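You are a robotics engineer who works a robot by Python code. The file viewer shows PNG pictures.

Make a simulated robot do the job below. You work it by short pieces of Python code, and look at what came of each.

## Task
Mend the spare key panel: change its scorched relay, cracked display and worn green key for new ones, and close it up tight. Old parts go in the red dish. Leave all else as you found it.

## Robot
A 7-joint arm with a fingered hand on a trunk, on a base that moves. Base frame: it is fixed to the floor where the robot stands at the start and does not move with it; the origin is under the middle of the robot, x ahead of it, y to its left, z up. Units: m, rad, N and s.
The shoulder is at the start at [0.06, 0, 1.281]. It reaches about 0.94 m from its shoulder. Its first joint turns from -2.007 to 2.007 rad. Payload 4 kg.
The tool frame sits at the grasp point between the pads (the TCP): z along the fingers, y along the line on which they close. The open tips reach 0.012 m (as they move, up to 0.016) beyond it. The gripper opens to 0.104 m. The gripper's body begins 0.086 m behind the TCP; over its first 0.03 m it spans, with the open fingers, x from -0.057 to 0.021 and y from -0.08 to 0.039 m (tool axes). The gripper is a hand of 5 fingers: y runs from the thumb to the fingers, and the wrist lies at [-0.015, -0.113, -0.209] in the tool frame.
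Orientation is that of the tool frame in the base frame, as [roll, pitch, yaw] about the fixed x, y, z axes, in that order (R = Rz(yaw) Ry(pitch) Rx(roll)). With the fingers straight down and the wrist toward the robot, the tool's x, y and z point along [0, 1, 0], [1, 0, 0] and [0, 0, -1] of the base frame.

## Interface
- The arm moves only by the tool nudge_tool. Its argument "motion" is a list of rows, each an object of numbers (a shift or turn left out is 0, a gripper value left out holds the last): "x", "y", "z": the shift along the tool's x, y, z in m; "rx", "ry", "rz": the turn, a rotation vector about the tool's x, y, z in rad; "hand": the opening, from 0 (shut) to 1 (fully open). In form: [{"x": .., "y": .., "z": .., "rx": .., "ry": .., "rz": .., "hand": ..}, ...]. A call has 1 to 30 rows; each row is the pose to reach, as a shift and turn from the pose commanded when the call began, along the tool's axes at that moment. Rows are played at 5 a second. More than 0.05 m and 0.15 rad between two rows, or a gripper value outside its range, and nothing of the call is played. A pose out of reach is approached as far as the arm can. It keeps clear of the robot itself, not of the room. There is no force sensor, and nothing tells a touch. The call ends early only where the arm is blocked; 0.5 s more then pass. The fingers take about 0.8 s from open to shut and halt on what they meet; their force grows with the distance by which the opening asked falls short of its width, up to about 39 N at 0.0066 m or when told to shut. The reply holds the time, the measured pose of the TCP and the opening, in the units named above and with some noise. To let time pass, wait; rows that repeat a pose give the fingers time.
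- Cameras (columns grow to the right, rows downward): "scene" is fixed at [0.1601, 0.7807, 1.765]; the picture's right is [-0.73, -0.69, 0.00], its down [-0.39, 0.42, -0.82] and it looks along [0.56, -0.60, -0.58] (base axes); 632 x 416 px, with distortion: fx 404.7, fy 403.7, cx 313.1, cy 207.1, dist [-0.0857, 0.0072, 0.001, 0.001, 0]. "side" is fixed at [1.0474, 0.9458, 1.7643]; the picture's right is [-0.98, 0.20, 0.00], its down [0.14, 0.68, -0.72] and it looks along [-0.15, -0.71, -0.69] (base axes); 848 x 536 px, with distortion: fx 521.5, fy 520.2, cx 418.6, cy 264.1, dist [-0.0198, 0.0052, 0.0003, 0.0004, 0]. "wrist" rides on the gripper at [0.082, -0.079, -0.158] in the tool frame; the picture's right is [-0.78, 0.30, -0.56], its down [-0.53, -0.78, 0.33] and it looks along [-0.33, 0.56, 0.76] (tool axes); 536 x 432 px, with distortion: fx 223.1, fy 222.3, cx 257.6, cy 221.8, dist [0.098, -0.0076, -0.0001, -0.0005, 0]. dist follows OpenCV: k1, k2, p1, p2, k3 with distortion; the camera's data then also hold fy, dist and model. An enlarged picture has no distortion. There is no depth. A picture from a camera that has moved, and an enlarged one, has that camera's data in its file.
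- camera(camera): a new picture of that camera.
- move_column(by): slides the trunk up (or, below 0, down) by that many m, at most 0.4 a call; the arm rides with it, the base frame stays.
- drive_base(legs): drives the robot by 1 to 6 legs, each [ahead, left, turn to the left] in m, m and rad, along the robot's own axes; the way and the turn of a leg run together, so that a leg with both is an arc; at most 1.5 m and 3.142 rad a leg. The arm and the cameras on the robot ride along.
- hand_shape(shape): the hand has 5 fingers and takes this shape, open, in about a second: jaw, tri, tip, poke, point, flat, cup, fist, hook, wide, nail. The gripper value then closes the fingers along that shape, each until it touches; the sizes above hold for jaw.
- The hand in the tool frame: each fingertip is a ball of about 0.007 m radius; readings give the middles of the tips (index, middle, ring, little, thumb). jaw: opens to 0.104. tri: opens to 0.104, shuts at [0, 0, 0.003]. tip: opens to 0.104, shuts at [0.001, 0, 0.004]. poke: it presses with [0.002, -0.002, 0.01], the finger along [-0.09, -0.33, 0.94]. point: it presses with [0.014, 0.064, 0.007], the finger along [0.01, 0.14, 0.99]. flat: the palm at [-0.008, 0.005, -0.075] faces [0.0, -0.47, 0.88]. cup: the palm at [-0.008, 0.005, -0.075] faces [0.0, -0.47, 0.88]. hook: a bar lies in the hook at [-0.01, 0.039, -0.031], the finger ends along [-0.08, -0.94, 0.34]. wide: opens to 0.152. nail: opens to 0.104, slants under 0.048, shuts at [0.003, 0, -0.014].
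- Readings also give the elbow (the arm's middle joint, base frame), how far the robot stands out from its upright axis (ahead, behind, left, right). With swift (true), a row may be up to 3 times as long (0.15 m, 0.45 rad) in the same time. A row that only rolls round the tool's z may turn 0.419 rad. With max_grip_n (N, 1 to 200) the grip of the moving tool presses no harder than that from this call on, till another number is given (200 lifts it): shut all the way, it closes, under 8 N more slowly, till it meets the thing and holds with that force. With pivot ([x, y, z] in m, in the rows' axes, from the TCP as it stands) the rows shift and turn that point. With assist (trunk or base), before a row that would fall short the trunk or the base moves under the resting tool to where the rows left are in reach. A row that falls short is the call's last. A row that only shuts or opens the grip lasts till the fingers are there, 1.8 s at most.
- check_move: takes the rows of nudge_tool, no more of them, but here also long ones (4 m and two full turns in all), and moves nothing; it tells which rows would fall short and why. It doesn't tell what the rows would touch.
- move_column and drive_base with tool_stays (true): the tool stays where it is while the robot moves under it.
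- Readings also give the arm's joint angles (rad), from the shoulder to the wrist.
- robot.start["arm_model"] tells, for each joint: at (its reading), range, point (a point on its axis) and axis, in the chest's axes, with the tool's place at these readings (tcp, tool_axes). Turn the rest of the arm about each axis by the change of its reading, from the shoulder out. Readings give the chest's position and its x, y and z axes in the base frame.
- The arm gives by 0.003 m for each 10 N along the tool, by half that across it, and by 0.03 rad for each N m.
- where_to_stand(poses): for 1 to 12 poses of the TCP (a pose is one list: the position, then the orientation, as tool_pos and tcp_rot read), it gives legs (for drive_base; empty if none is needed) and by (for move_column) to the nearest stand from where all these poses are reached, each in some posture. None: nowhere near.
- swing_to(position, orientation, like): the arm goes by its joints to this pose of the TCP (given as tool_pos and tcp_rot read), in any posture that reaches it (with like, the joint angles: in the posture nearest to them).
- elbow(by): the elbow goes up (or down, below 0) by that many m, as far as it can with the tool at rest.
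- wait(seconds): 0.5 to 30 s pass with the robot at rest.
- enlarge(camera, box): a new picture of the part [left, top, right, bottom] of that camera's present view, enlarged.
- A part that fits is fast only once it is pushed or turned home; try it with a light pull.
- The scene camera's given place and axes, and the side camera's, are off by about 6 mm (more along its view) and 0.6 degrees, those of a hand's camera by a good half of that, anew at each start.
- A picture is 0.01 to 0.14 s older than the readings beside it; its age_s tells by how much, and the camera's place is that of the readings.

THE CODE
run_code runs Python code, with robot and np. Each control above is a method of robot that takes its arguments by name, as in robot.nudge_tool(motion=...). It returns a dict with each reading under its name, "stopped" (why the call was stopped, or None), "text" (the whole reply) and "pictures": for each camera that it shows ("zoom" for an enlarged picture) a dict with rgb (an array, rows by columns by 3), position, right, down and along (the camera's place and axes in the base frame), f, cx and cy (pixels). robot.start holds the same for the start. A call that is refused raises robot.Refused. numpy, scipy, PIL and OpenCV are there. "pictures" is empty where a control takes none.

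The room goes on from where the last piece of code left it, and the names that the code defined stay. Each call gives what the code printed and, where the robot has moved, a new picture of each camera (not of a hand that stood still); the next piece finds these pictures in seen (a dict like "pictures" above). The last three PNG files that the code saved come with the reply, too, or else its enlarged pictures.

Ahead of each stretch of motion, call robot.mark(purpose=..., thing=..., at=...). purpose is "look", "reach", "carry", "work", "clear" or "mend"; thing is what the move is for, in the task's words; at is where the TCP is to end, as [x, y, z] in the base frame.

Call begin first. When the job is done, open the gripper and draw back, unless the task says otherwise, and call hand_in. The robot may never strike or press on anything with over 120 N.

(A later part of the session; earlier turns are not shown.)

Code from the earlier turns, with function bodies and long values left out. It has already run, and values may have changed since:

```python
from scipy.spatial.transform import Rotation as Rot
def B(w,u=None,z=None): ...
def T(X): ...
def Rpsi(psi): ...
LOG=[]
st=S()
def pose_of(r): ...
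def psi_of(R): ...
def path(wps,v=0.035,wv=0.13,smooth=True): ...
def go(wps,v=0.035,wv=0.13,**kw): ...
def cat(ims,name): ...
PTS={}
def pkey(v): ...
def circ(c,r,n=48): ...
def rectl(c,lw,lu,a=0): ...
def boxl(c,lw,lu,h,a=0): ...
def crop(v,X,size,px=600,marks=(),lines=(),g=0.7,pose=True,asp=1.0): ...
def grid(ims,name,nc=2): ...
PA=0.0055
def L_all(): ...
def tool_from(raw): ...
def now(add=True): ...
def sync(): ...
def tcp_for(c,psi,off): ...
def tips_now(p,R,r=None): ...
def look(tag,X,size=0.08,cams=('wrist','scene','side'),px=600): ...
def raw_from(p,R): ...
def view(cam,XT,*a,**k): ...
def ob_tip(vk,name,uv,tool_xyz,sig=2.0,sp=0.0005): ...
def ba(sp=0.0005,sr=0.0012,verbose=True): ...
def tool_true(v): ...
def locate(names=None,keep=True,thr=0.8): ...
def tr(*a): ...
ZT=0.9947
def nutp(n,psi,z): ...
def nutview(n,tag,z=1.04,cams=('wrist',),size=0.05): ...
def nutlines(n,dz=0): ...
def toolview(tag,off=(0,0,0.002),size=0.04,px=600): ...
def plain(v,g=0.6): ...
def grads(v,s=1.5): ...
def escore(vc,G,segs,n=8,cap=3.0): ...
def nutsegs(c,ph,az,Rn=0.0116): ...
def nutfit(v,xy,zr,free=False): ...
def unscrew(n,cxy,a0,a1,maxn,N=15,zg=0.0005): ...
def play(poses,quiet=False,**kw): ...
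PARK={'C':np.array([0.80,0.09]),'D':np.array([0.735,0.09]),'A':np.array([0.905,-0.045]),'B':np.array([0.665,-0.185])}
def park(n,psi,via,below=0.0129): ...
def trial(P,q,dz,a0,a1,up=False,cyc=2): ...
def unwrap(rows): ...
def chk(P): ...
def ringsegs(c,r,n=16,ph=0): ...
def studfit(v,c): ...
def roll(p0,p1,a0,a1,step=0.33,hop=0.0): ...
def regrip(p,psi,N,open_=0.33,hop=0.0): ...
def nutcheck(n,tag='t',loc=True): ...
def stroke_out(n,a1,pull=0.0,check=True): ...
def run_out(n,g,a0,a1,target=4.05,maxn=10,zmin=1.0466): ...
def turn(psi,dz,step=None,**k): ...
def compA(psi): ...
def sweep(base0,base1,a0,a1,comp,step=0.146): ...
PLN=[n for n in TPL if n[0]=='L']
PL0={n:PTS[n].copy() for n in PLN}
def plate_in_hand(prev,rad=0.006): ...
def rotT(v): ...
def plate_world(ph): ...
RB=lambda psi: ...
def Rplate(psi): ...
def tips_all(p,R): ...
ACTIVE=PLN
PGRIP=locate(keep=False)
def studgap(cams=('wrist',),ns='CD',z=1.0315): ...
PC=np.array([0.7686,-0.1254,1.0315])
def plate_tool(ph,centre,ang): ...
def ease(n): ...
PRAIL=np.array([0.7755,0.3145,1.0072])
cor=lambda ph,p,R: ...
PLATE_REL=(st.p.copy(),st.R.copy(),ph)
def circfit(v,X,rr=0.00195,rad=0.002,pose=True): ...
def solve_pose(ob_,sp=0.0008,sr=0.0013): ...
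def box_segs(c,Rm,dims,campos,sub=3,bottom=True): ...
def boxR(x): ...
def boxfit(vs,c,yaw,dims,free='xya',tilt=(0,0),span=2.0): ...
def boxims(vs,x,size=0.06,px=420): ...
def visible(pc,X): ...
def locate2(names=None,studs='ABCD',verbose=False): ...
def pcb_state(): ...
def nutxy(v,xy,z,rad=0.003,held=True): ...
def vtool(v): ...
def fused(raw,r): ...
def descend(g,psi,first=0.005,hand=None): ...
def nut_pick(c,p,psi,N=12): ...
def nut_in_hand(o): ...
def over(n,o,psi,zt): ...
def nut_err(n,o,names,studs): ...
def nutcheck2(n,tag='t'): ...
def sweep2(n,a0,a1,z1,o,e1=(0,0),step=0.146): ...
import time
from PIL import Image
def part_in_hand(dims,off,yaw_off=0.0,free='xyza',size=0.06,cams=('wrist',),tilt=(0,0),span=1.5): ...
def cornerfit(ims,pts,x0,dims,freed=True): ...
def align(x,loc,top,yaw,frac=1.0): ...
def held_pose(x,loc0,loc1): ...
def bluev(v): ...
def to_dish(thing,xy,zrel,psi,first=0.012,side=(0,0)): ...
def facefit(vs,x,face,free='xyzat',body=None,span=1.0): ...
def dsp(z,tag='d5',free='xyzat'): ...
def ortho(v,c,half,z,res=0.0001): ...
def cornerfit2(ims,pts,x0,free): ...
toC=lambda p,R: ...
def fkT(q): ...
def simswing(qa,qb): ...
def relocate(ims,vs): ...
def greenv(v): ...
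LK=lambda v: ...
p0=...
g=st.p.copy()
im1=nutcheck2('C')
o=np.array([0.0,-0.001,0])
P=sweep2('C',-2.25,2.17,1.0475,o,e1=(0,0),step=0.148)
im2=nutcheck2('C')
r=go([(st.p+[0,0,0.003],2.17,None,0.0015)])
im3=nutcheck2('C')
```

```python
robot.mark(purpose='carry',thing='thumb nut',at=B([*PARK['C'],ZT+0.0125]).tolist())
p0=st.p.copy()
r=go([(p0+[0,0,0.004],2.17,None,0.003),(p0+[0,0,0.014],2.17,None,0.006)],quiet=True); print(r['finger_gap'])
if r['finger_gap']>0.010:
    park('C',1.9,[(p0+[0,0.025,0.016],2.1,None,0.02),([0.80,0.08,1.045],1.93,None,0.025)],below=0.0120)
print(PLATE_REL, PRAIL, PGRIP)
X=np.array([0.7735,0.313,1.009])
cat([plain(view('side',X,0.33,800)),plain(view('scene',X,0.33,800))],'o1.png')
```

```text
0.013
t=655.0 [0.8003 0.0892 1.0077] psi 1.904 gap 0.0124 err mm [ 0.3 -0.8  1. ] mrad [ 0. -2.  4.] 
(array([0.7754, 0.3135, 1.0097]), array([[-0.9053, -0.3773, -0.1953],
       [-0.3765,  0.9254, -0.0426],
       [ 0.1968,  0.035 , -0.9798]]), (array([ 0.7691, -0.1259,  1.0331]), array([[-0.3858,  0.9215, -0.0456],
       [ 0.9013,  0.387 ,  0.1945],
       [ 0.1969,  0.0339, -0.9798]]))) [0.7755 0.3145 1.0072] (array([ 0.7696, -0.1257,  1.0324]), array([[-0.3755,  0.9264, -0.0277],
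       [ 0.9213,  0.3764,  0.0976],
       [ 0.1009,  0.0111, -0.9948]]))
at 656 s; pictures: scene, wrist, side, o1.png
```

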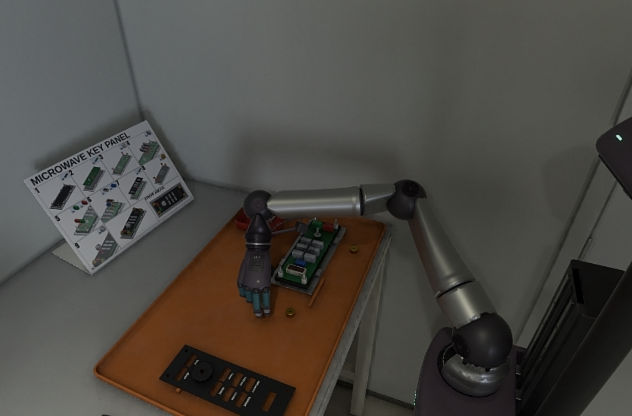

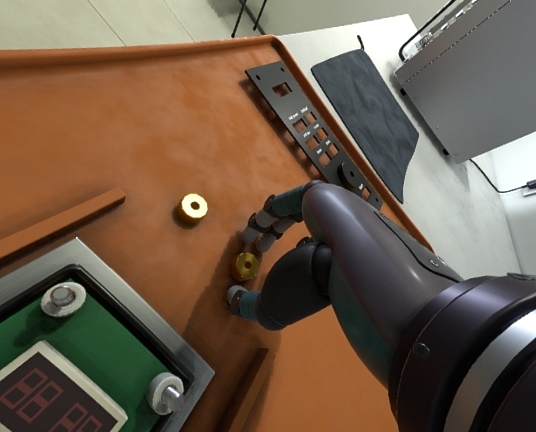

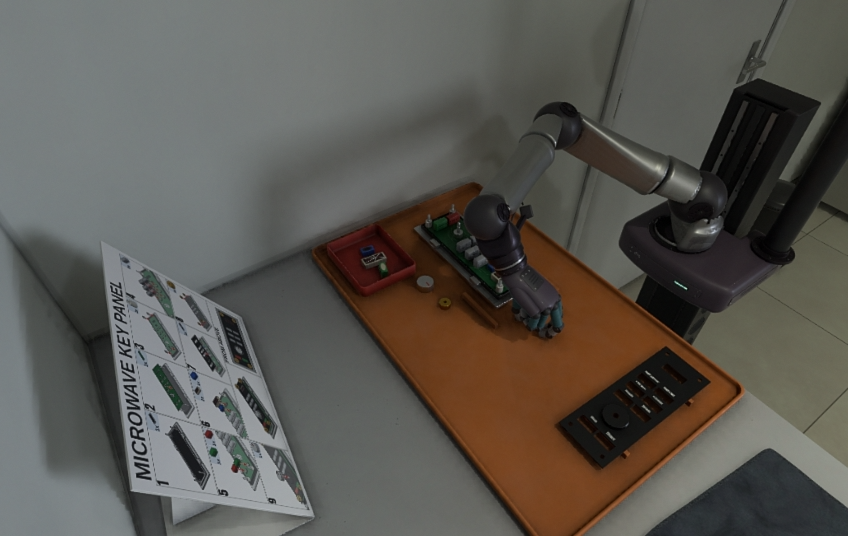

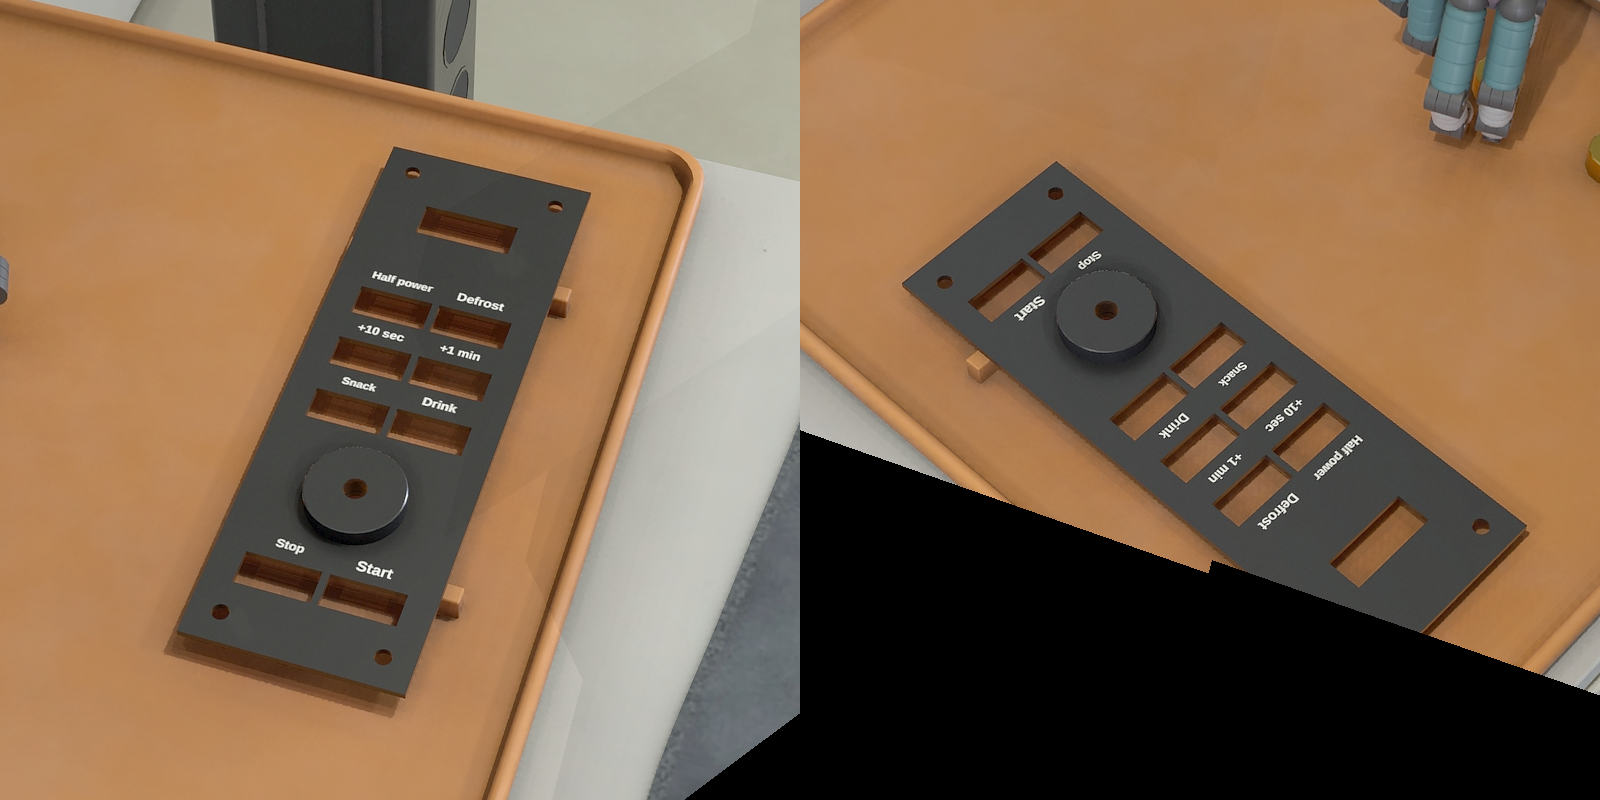

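```python
for l in LOG:
    if l.get('shape')=='jaw' and l['clock']>200:
        p,R=pose_of(l); print(l['clock'],p,'tilt',T(R[:,2])[:2].round(3),'gap',l['finger_gap'],(np.array(l['fingertips'])[[0,1,2,4]]*1000).round(1).tolist())
print(PLN, {n:PL0[n] for n in PLN}, ACTIVE)
```

```text
384.1 [ 0.7695 -0.1252  1.0498] tilt [0.008 0.1  ] gap 0.0987 [[5.9, 56.8, 3.0], [-10.6, 58.5, 4.3], [-27.1, 60.3, 0.0], [0.1, -59.2, 2.4]]
385.2 [ 0.7685 -0.1262  1.0328] tilt [0.008 0.101] gap 0.0987 [[5.9, 56.8, 3.0], [-10.6, 58.5, 4.3], [-27.1, 60.3, 0.0], [0.1, -59.2, 2.4]]
386.2 [ 0.7685 -0.1264  1.0333] tilt [0.01 0.1 ] gap 0.0918 [[6.6, 51.3, 4.5], [-10.9, 50.5, 4.8], [-27.6, 50.6, 0.4], [-0.3, -49.8, 3.7]]
387.9 [ 0.7691 -0.1259  1.039 ] tilt [0.008 0.101] gap 0.091 [[6.3, 50.0, 5.0], [-10.9, 50.5, 4.8], [-27.6, 50.6, 0.4], [-0.3, -49.8, 3.7]]
389.2 [ 0.7685 -0.1253  1.0443] tilt [0.006 0.124] gap 0.091 [[6.7, 49.4, 5.0], [-10.9, 50.5, 4.8], [-27.6, 50.6, 0.4], [-0.3, -49.8, 3.7]]
391.2 [ 0.7693 -0.1263  1.0738] tilt [0.006 0.165] gap 0.0918 [[6.7, 49.4, 5.0], [-12.3, 49.6, 4.3], [-27.6, 50.6, 0.4], [-0.3, -49.8, 3.7]]
396.6 [0.7763 0.3174 1.0312] tilt [-0.156  0.025] gap 0.0918 [[6.0, 49.7, 3.9], [-11.0, 50.3, 5.1], [-26.3, 50.0, 0.2], [-0.6, -49.6, 3.8]]
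398.4 [0.7744 0.3136 1.0121] tilt [-0.195  0.032] gap 0.0917 [[6.0, 49.7, 3.9], [-11.1, 50.3, 4.5], [-27.8, 50.5, 0.3], [-0.6, -49.6, 3.8]]
399.8 [0.7762 0.3129 1.0105] tilt [-0.197  0.03 ] gap 0.1014 [[5.8, 57.1, 2.6], [-11.3, 59.4, 3.7], [-27.4, 59.0, -0.8], [-0.3, -60.0, 2.5]]
401.5 [0.774  0.2947 1.0706] tilt [0.001 0.   ] gap 0.1013 [[5.8, 57.1, 2.6], [-11.3, 59.4, 3.7], [-27.4, 59.0, -0.8], [-0.3, -60.0, 2.5]]
['Ldef', 'Lhalf', 'L1', 'L10', 'Ldr', 'Lsn', 'Lsta', 'Lsto'] {'Ldef': array([ 0.7858, -0.067 ,  1.0316]), 'Lhalf': array([ 0.7506, -0.0669,  1.0316]), 'L1': array([ 0.7855, -0.0964,  1.0316]), 'L10': array([ 0.7509, -0.0963,  1.0316]), 'Ldr': array([ 0.786 , -0.1251,  1.0316]), 'Lsn': array([ 0.7509, -0.1254,  1.0316]), 'Lsta': array([ 0.7864, -0.2102,  1.0315]), 'Lsto': array([ 0.7513, -0.2099,  1.0316])} ['Ldef', 'Lhalf', 'L1', 'L10', 'Ldr', 'Lsn', 'Lsta', 'Lsto']
at 656 s; pictures: none, as the robot has not moved
```

```python
X=np.array([0.7735,0.313,1.009])
vs=look('pr',X,0.32,cams=('scene','side'),px=1200)
xp=boxfit(vs,X,PA+np.pi/2+np.pi/2,(0.268,0.092,0.002),'xyza',span=2.5)
xp=boxfit(vs,xp[:3],xp[5],(0.268,0.092,0.002),'xyzat',span=0.3)
cat([crop(v,X,0.3,800,lines=list(box_segs(xp[:3],boxR(xp[3:6]),xp[6:],T(v['position'])))) for v in vs],'o1.png')
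```

```text
box top [0.7718 0.3121 1.0094] tilt [0. 0.] yaw 3.1422 dims [268.  92.   2.] score 1.37
   box top [0.7718 0.3121 1.0096] tilt [ 0.006 -0.002] yaw 3.1429 dims [268.  92.   2.] score 1.39
at 656 s; pictures: o1.png
```

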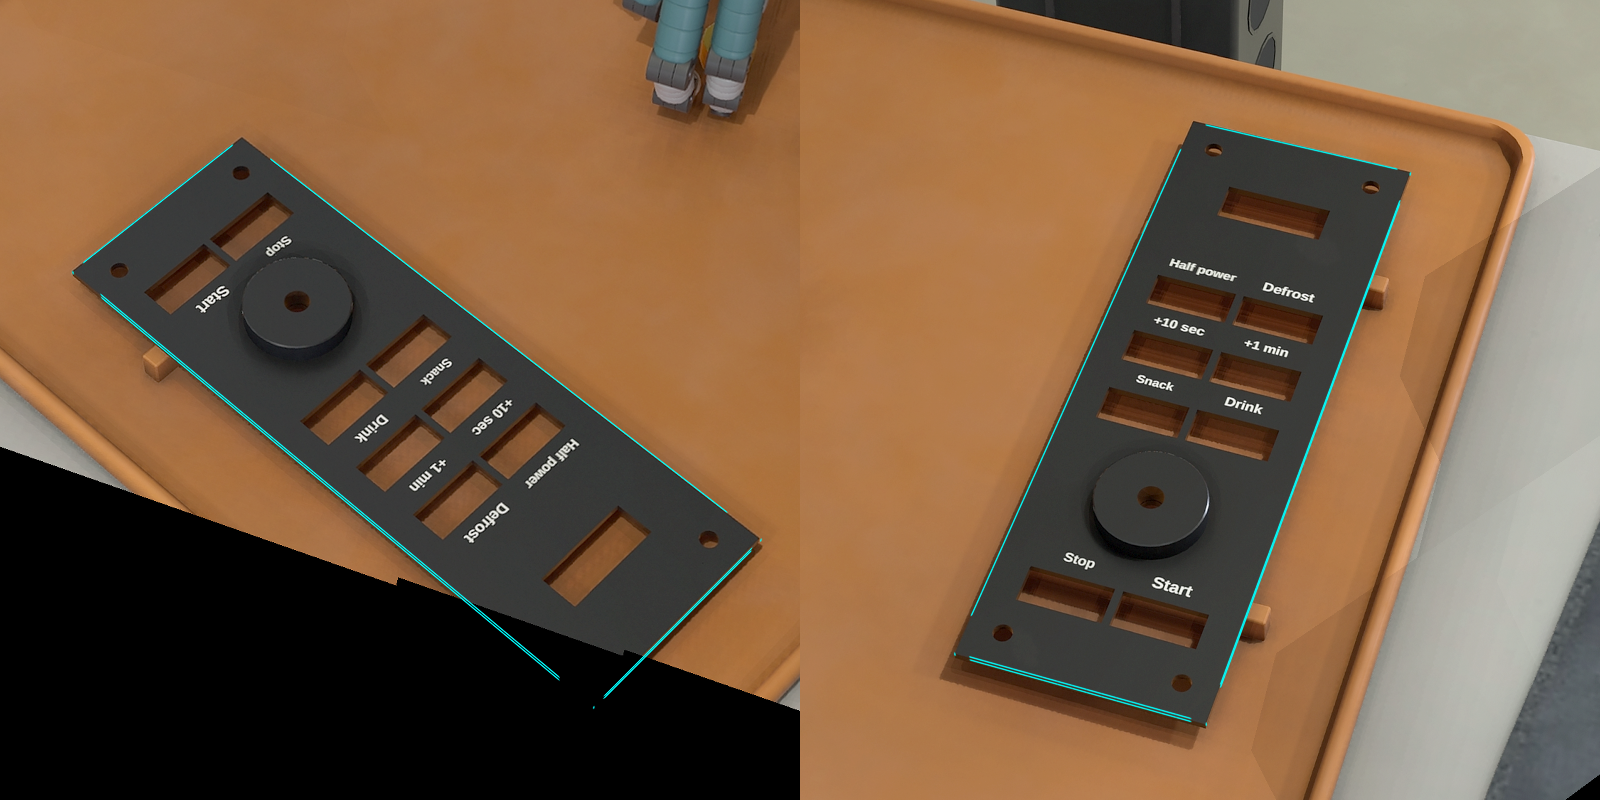

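```python
PH=(np.array([0.7686,-0.1244,1.0337]),Rpsi(PA)@Rot.from_rotvec([-0.008,0.05,0]).as_matrix())
ang=xp[5]-np.pi/2-PA
gp,gR=plate_tool(PH,xp[:3],ang); print(gp,psi_of(gR))
robot.mark(purpose='reach',thing='face plate',at=B(gp).tolist())
p0=st.p.copy()
wps=[(p0+[0,0,0.024],1.9,0.5,0.012),([0.795,0.115,1.065],1.86,0.7,0.03),(gp+[0,-0.012,0.05],gR,1.0)]
print(chk(path(wps,wv=0.145))); r=go(wps,wv=0.145); st.psi=psi_of(gR)
r=robot.hand_shape(shape='jaw'); st.hand=1.0; st.last=r
r=go([(gp+[0,0,0.03],gR,None,0.015),(gp+[0,0,0.015],gR,None,0.008)])
def ph_pred(p,R,centre,ang):
    Rz=rotT([0,0,-ang]); return PC+T(Rz@B(p-np.array(centre))),Rz@R
p,R=vtool(toolview('t')); ph=plate_in_hand(ph_pred(p,R,xp[:3],ang)); print('pred',ph_pred(p,R,xp[:3],ang)[0],'R vs wanted mrad',(T(Rot.from_matrix(ph[1]@PH[1].T).as_rotvec())*1000).round(1))
cat([plain(view('side',gp,0.2,600)),plain(view('wrist',gp,0.2,600))],'o1.png')
```

```text
[0.7708 0.3121 1.0118] 1.5719174805207317
every row is in reach
t=659.0 [0.7698 0.2983 1.0612] psi 1.574 gap 0.0987 err mm [-1.  -1.7 -0.6] mrad [3. 2. 2.] 
t=661.2 [0.7695 0.3116 1.0268] psi 1.576 gap 0.1041 err mm [-1.4 -0.5  0. ] mrad [6. 2. 4.] 
   plate in hand: tool at [ 0.7692 -0.1214  1.0481] turn vs grip mrad [-47.2  -0.3   3.1] n 7 rms 0.05
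pred [ 0.7683 -0.1226  1.0476] R vs wanted mrad [ 3.9 -3.1  3.2]
at 661 s; pictures: scene, wrist, side, o1.png
```

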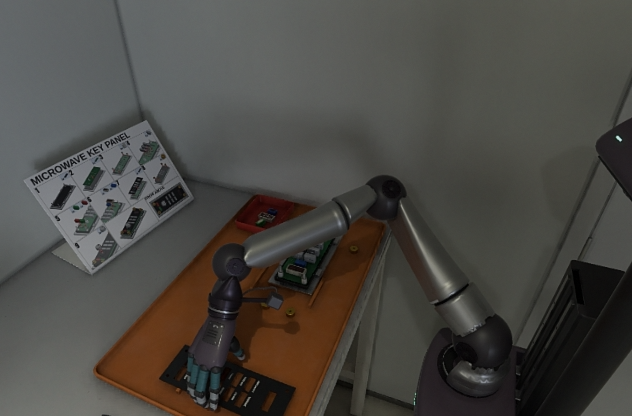

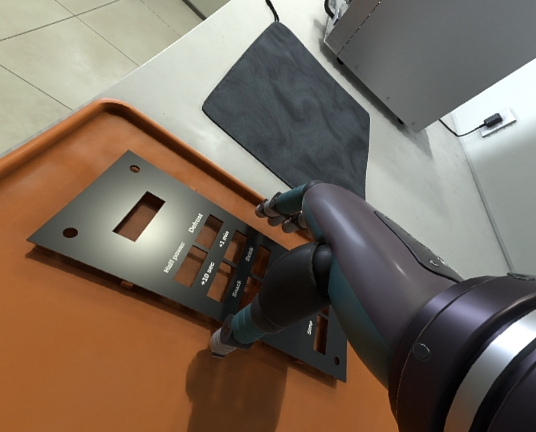

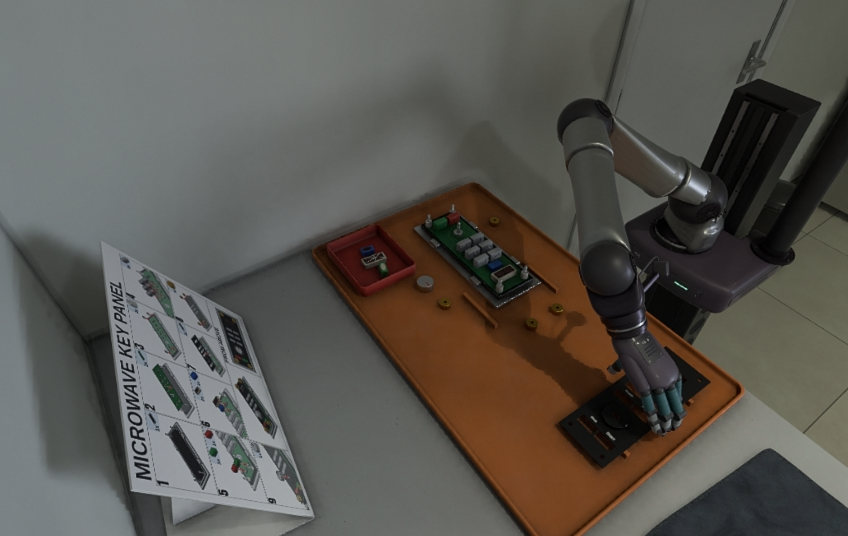

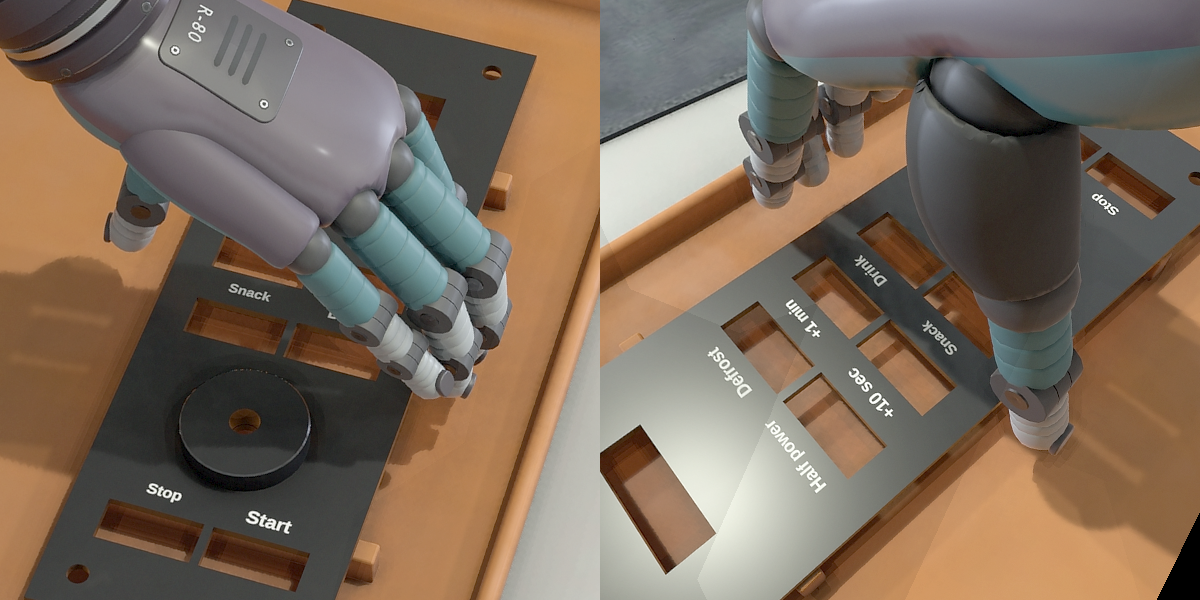

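```python
d=T(rotT([0,0,ang])@B(PH[0]-ph[0])); g=st.p+d
gR2=rotT([0,0,-0.003])@gR
descend(g,gR2)
ph=plate_in_hand((PH[0],ph[1]),rad=0.004); e=ph[0]-PH[0]; print(e*1000)
if abs(e[2])>0.0006:
    r=go([(st.p-[0,0,e[2]],st.R)],quiet=True); ph=plate_in_hand((PH[0],ph[1]),rad=0.004)
r=play([(st.p,st.R,0.76)],max_grip_n=15); print((np.array(r['fingertips'])*1000).round(1).tolist())
ph=plate_in_hand(ph,rad=0.004); print('R vs wanted mrad',(T(Rot.from_matrix(ph[1]@PH[1].T).as_rotvec())*1000).round(1))
print(np.array([ph[0]+T(ph[1]@np.array(t)) for t in r['fingertips']]))
```

```text
plate in hand: tool at [ 0.7687 -0.125   1.0334] turn vs grip mrad [-46.6   0.5  -6.1] n 7 rms 0.05
[ 0.1224 -0.6217 -0.3332]
t=663.5 [0.7734 0.3132 1.0121] psi 1.565 gap 0.0854 err mm [-0.4  1.7 -0.3] mrad [ 2.  2. -4.] 
[[5.4, 50.5, 3.7], [-11.0, 51.8, 4.4], [-28.3, 51.2, 0.1], [-41.7, 45.9, -13.7], [0.2, -51.7, 2.5]]
   plate in hand: tool at [ 0.7696 -0.125   1.033 ] turn vs grip mrad [-47.4   5.2   3.1] n 7 rms 0.07
R vs wanted mrad [3.6 2.4 3.2]
[[ 0.82   -0.119   1.0299]
 [ 0.8215 -0.1353  1.0283]
 [ 0.821  -0.1528  1.0317]
 [ 0.8157 -0.167   1.0447]
 [ 0.7179 -0.1251  1.0303]]
at 664 s; pictures: scene, wrist, side, 3725_zoom.png, 3727_zoom.png, 3729_zoom.png
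```

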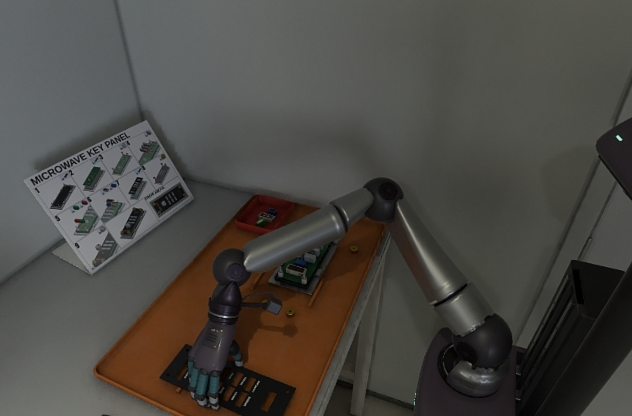

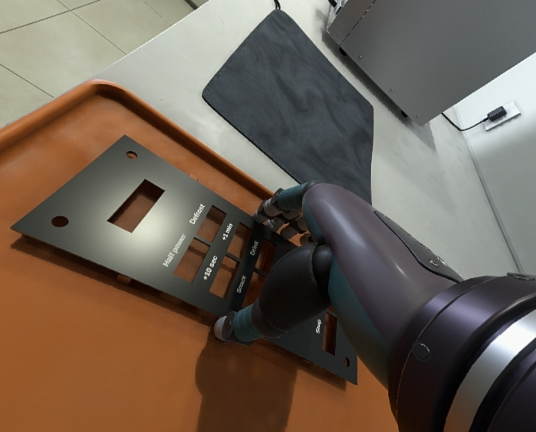

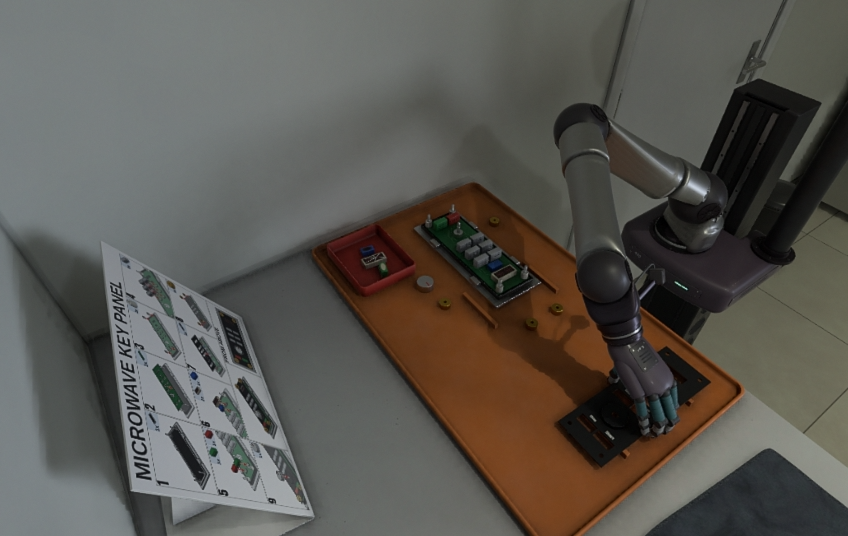

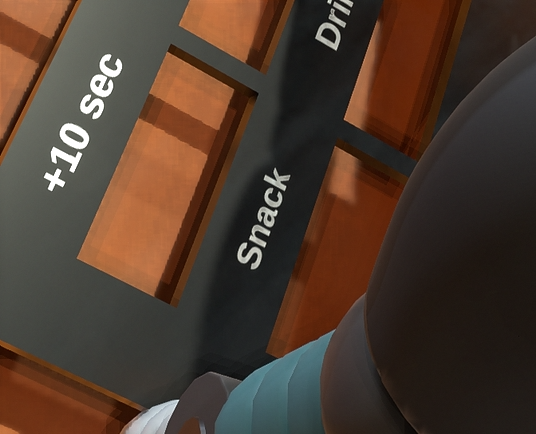

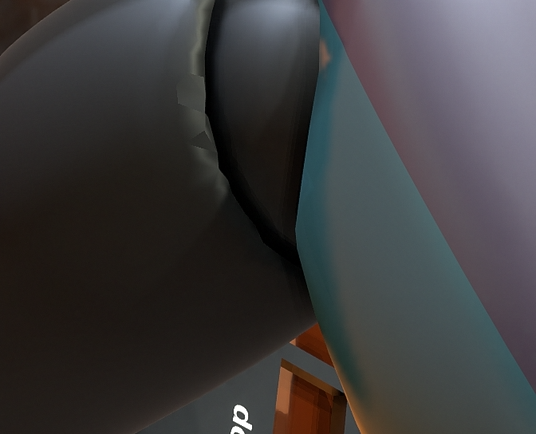

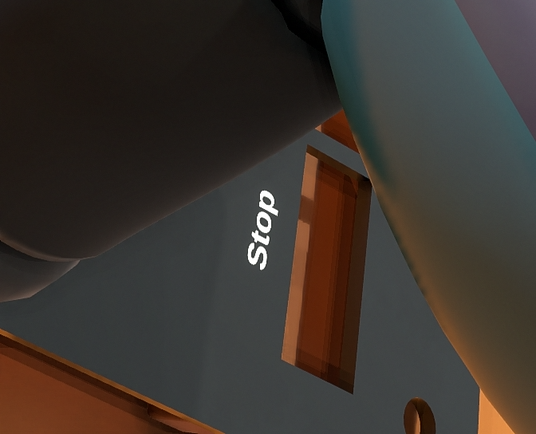

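```python
robot.mark(purpose='carry',thing='face plate',at=B(PH[0]).tolist())
p0=st.p.copy(); ph0=ph
r=go([(p0+[0,0,0.004],st.R,None,0.003),(p0+[0,0,0.022],st.R,None,0.007)])
def phm(rad=0.005):
    global ph
    q=plate_in_hand(ph,rad=rad)
    if q is not None: ph=q
    print('   t',robot.camera(camera='wrist')['clock'] if 'clock' in robot.camera(camera='wrist') else '', 'vs first grip mrad',(T(Rot.from_matrix(ph[1]@ph0[1].T).as_rotvec())*1000).round(1),((ph[0]-ph0[0])*1000).round(1))
phm(); time.sleep(1.0); phm()
Image.fromarray(robot.camera(camera='side')['pictures']['side']['rgb']).crop((480,250,780,500)).save('o1.png')
```

```text
t=665.0 [0.7728 0.3117 1.0344] psi 1.565 gap 0.0851 err mm [-1.   0.2  0. ] mrad [ 3.  2. -4.] 
   plate in hand: tool at [ 0.7696 -0.1249  1.033 ] turn vs grip mrad [-94.9   8.    4.4] n 7 rms 0.06
   t  vs first grip mrad [-47.5   2.8   1.3] [ 0.   0.1 -0.1]
   plate in hand: tool at [ 0.7696 -0.1249  1.033 ] turn vs grip mrad [-94.6   8.4   4.5] n 7 rms 0.05
   t  vs first grip mrad [-47.2   3.2   1.4] [ 0.   0.1 -0.1]
at 665 s; pictures: scene, wrist, side, o1.png
```

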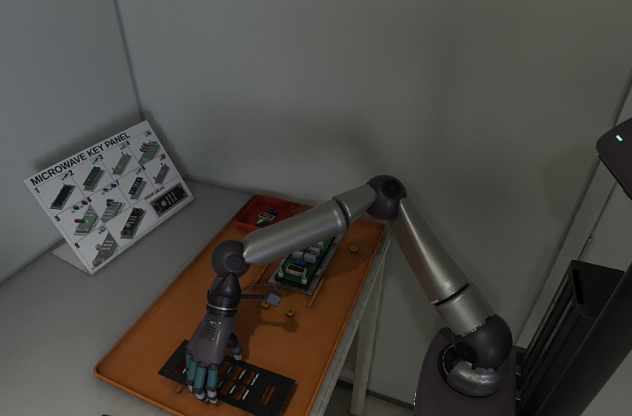

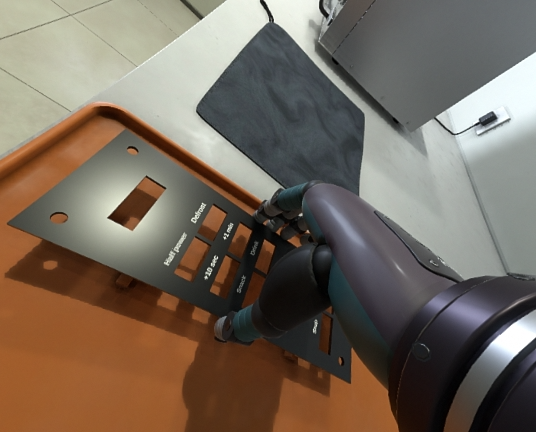

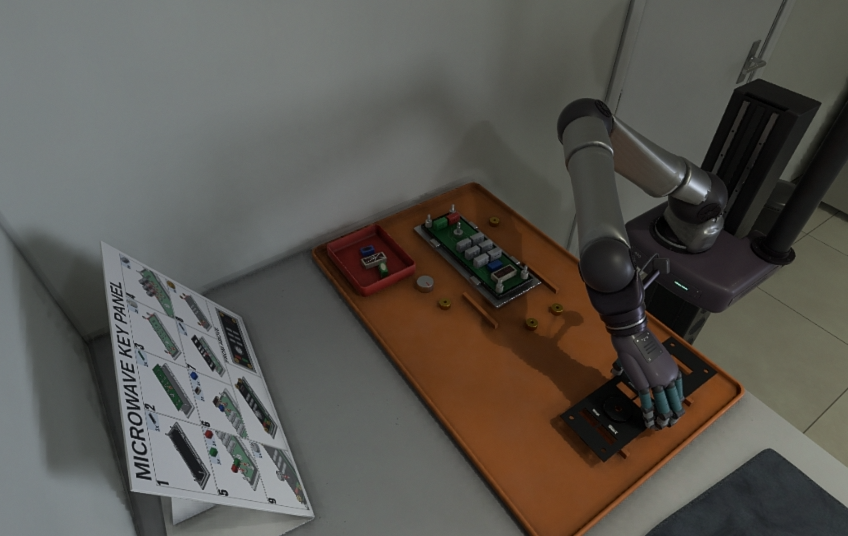

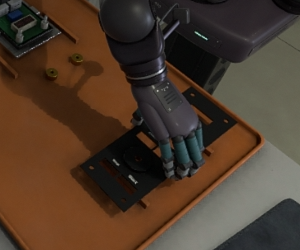

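```python
g,Rg=plate_tool(ph,[xp[0],xp[1]-0.005,1.062],ang)
r=go([(g,Rg,None,0.008)]); print((np.array(r['fingertips'])*1000).round(1).tolist())
phm()
Image.fromarray(robot.camera(camera='side')['pictures']['side']['rgb']).crop((480,250,780,500)).save('o1.png')
```

```text
t=666.2 [0.7703 0.3073 1.063 ] psi 1.572 gap 0.0851 err mm [-1.  -0.8 -0.5] mrad [ 1.  5. -4.] 
[[5.4, 50.5, 3.7], [-11.0, 51.8, 4.4], [-28.3, 51.2, 0.1], [-42.3, 46.8, -14.4], [0.2, -51.7, 2.5]]
   plate in hand: tool at [ 0.7696 -0.1249  1.033 ] turn vs grip mrad [-95.9   8.3   4.5] n 7 rms 0.03
   t  vs first grip mrad [-48.5   3.1   1.4] [ 0.   0.1 -0.1]
at 666 s; pictures: scene, wrist, side, o1.png
```

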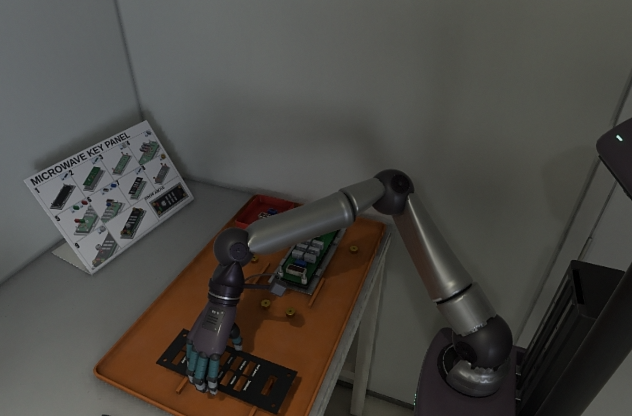

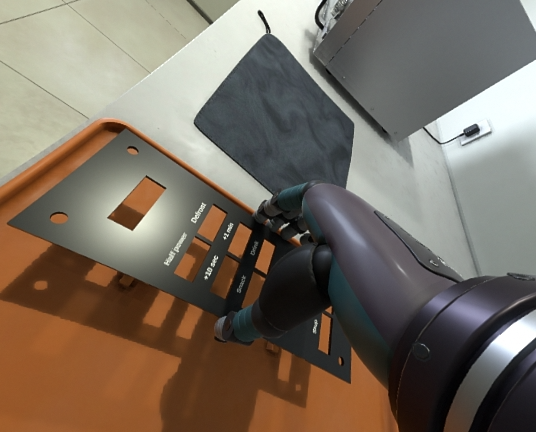

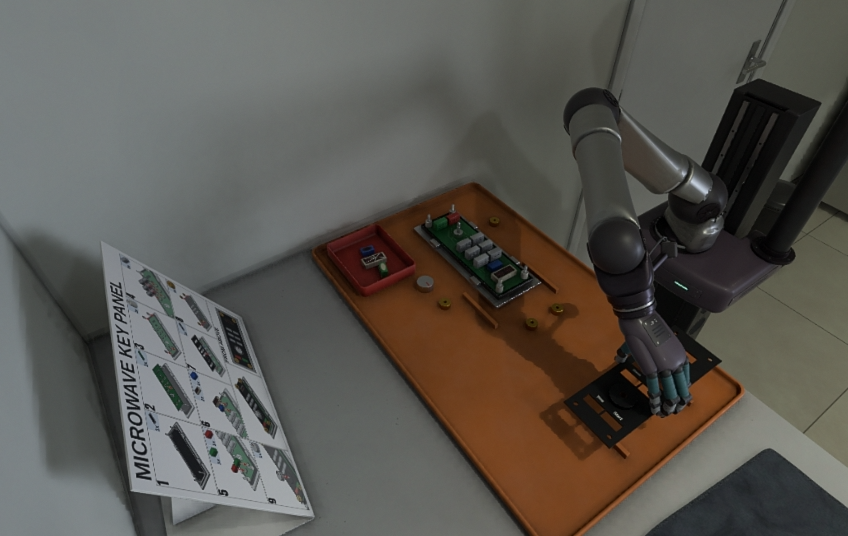

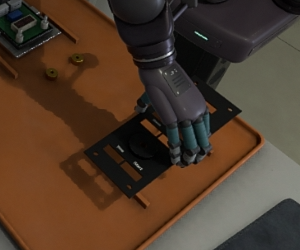

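```python
c0=np.array([xp[0],xp[1]-0.005,1.062]); c1=np.array([PC[0],PC[1],1.066]); N=24; P=[]
for s,t in zip(ease(N),np.arange(1,N+1)/N):
    c=c0+(c1-c0)*s; c[2]+=0.026*np.sin(np.pi*t)**0.8; a=ang*(1-min(1,s*1.03)); g,Rg=plate_tool(ph,c,a); P.append((g,Rg,None))
print(chk(P)); r=play(P); st.psi=psi_of(st.R); print(r['joint angles'])
phm()
o=plate_world(ph)
X=np.array([0.7686,-0.1254,1.05])
cat([plain(view('side',X,0.32,700)),plain(view('scene',X,0.32,700))],'o1.png')
```

```text
every row is in reach
t=672.0 [ 0.7691 -0.1243  1.0674] psi 0.011 gap 0.0862 err mm [-0.5  0.6 -0.1] mrad [-0.  1.  1.] 
[1.497, 0.517, 1.234, 1.761, -0.358, 0.602, -0.237]
   plate in hand: tool at [ 0.7691 -0.1242  1.0337] turn vs grip mrad [-218.8   -6.8    2.8] n 6 rms 0.09
   t  vs first grip mrad [-171.4  -12.2    0.4] [-0.4  0.8  0.6]
   holes vs home mm {'A': [-0.3, 0.8, 16.9], 'B': [-0.3, 0.6, 17.9], 'C': [-0.3, -1.1, 46.6], 'D': [-0.3, -1.2, 47.6]}
at 672 s; pictures: scene, wrist, side, o1.png
```

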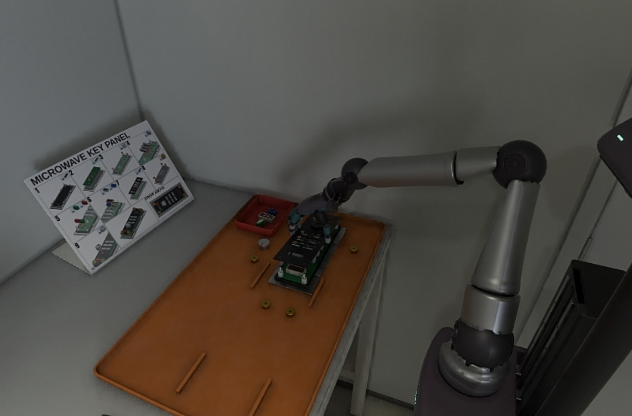

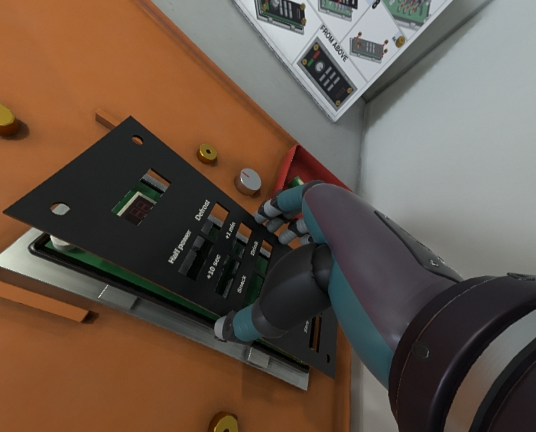

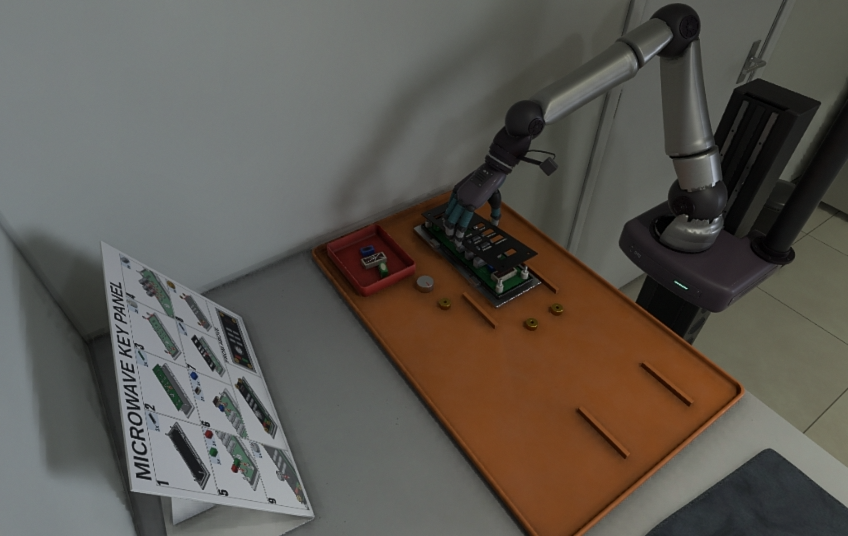

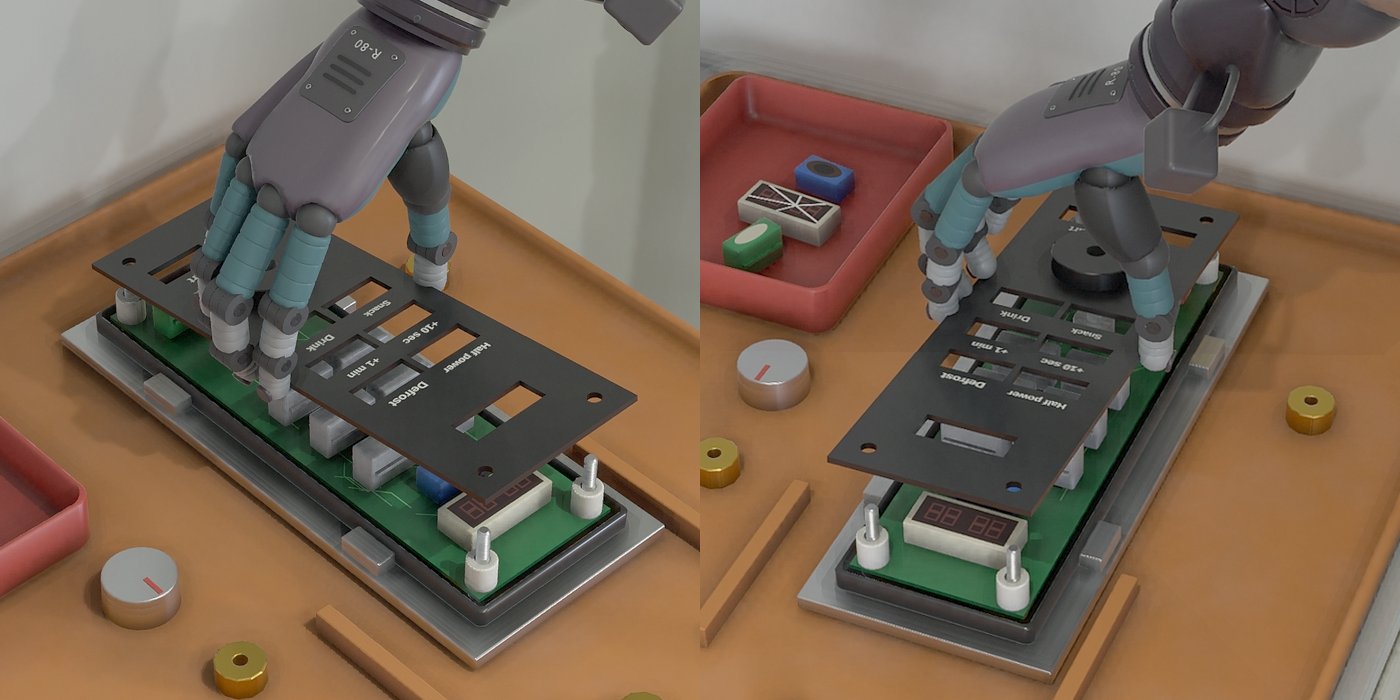

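```python
print((np.array(st.last['fingertips'])*1000).round(1).tolist()); print(np.array([ph[0]+T(ph[1]@np.array(t)) for t in st.last['fingertips']]))
phm()
ims=[crop(view(c,[*PTS[n][:2],1.045],0.05,400),[*PTS[n][:2],1.045],0.045,420,g=0.45,lines=[circ(PTS['s'+n],0.003)]) for c,n in (('side','A'),('scene','B'),('wrist','B'))]
X=[0.815,-0.14,1.06]; ims+=[crop(view(c,X,0.09,400),X,0.08,420,g=0.45) for c in ('side','scene','wrist')]
grid(ims,'o1.png',3)
print(locate2(None,'CD'))
```

```text
[[5.5, 51.1, 4.0], [-11.0, 51.8, 4.4], [-27.6, 45.2, -0.4], [-42.3, 46.8, -14.4], [0.2, -51.7, 2.5]]
[[ 0.8202 -0.1186  1.0299]
 [ 0.8211 -0.1351  1.0314]
 [ 0.8145 -0.1511  1.038 ]
 [ 0.816  -0.164   1.0537]
 [ 0.7175 -0.1248  1.0303]]
   plate in hand: tool at [ 0.7691 -0.1242  1.0336] turn vs grip mrad [-218.8   -8.3    3.3] n 7 rms 0.06
   t  vs first grip mrad [-171.4  -13.7    0.9] [-0.4  0.8  0.6]
   locate: nothing seen
None
at 672 s; pictures: o1.png
```

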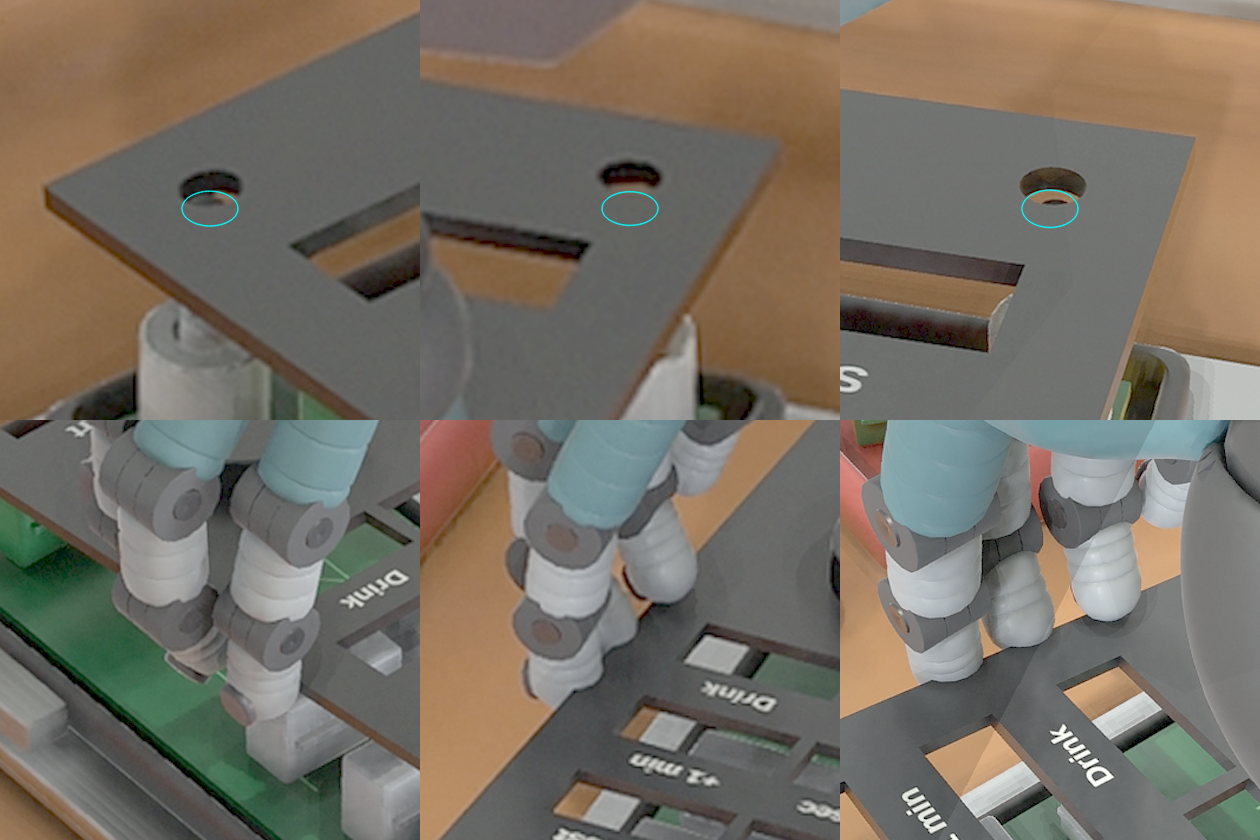

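```python
MAB=np.array([*(PTS['A'][:2]+PTS['B'][:2])/2,1.0315]); MCD=np.array([*(PTS['C'][:2]+PTS['D'][:2])/2,1.0315])
def plate_cmd(ph,mab,rv):
    """tool pose with the middle of holes A,B at mab and the plate turned by rv (table frame)"""
    Rz=rotT(rv); return np.array(mab)+T(Rz@B(ph[0]-MAB)),Rz@ph[1]
def plate_of(ph,p,R):
    Rz=R@ph[1].T; return p+T(Rz@B(MAB-ph[0])),T(Rot.from_matrix(Rz).as_rotvec())
m0,rv0=plate_of(ph,st.p,st.R); print('cmd plate',m0,rv0); print('read plate',plate_of(ph,*vtool(toolview('t'))))
def holes(zs,cams=(('side','A'),('scene','B'),('wrist','B'),('side','C'),('scene','C'),('wrist','C'),('side','D'),('scene','D'),('wrist','D')),px=360):
    ims=[]
    for c,n in cams:
        X=[*PTS[n][:2],(zs[n]+1.0452)/2]
        ims.append(crop(view(c,X,0.04,400),X,0.032,px,g=0.45,lines=[circ([*PTS[n][:2],zs[n]],0.0036)]))
    return ims
robot.mark(purpose='work',thing='face plate',at=B(PH[0]).tolist())
P=[]
for dz,f in ((-0.0005,0.92),(-0.0012,0.8),(-0.002,0.66),(-0.0027,0.52),(-0.0033,0.40),(-0.0037,0.32),(-0.004,0.28)):
    g,Rg=plate_cmd(ph,m0+[0,0,dz],np.array([rv0[0]*f,rv0[1]*max(0,2*f-1),rv0[2]*f])); P.append((g,Rg,None))
r=play(P); phm(); o=plate_world(ph)
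grid(holes({n:o[n][2] for n in o}),'o1.png',3)
```

```text
cmd plate [ 0.7694 -0.246   1.0503] [ 0.1229  0.0169 -0.0001]
read plate (array([ 0.7688, -0.2458,  1.0489]), array([0.1228, 0.0172, 0.0006]))
t=673.7 [ 0.7691 -0.124   1.0539] psi 0.011 gap 0.0862 err mm [-0.3 -0.1  1.2] mrad [ 2. -2.  0.] 
   plate in hand: tool at [ 0.7691 -0.1242  1.0338] turn vs grip mrad [-193.5  -13.1   -0.3] n 7 rms 0.07
   t  vs first grip mrad [-146.1  -18.5   -2.6] [-0.4  0.8  0.8]
   holes vs home mm {'A': [0.9, 0.7, 17.0], 'B': [0.9, 0.4, 17.2], 'C': [0.1, 0.6, 20.0], 'D': [0.1, 0.4, 20.2]}
at 674 s; pictures: scene, wrist, side, o1.png
```

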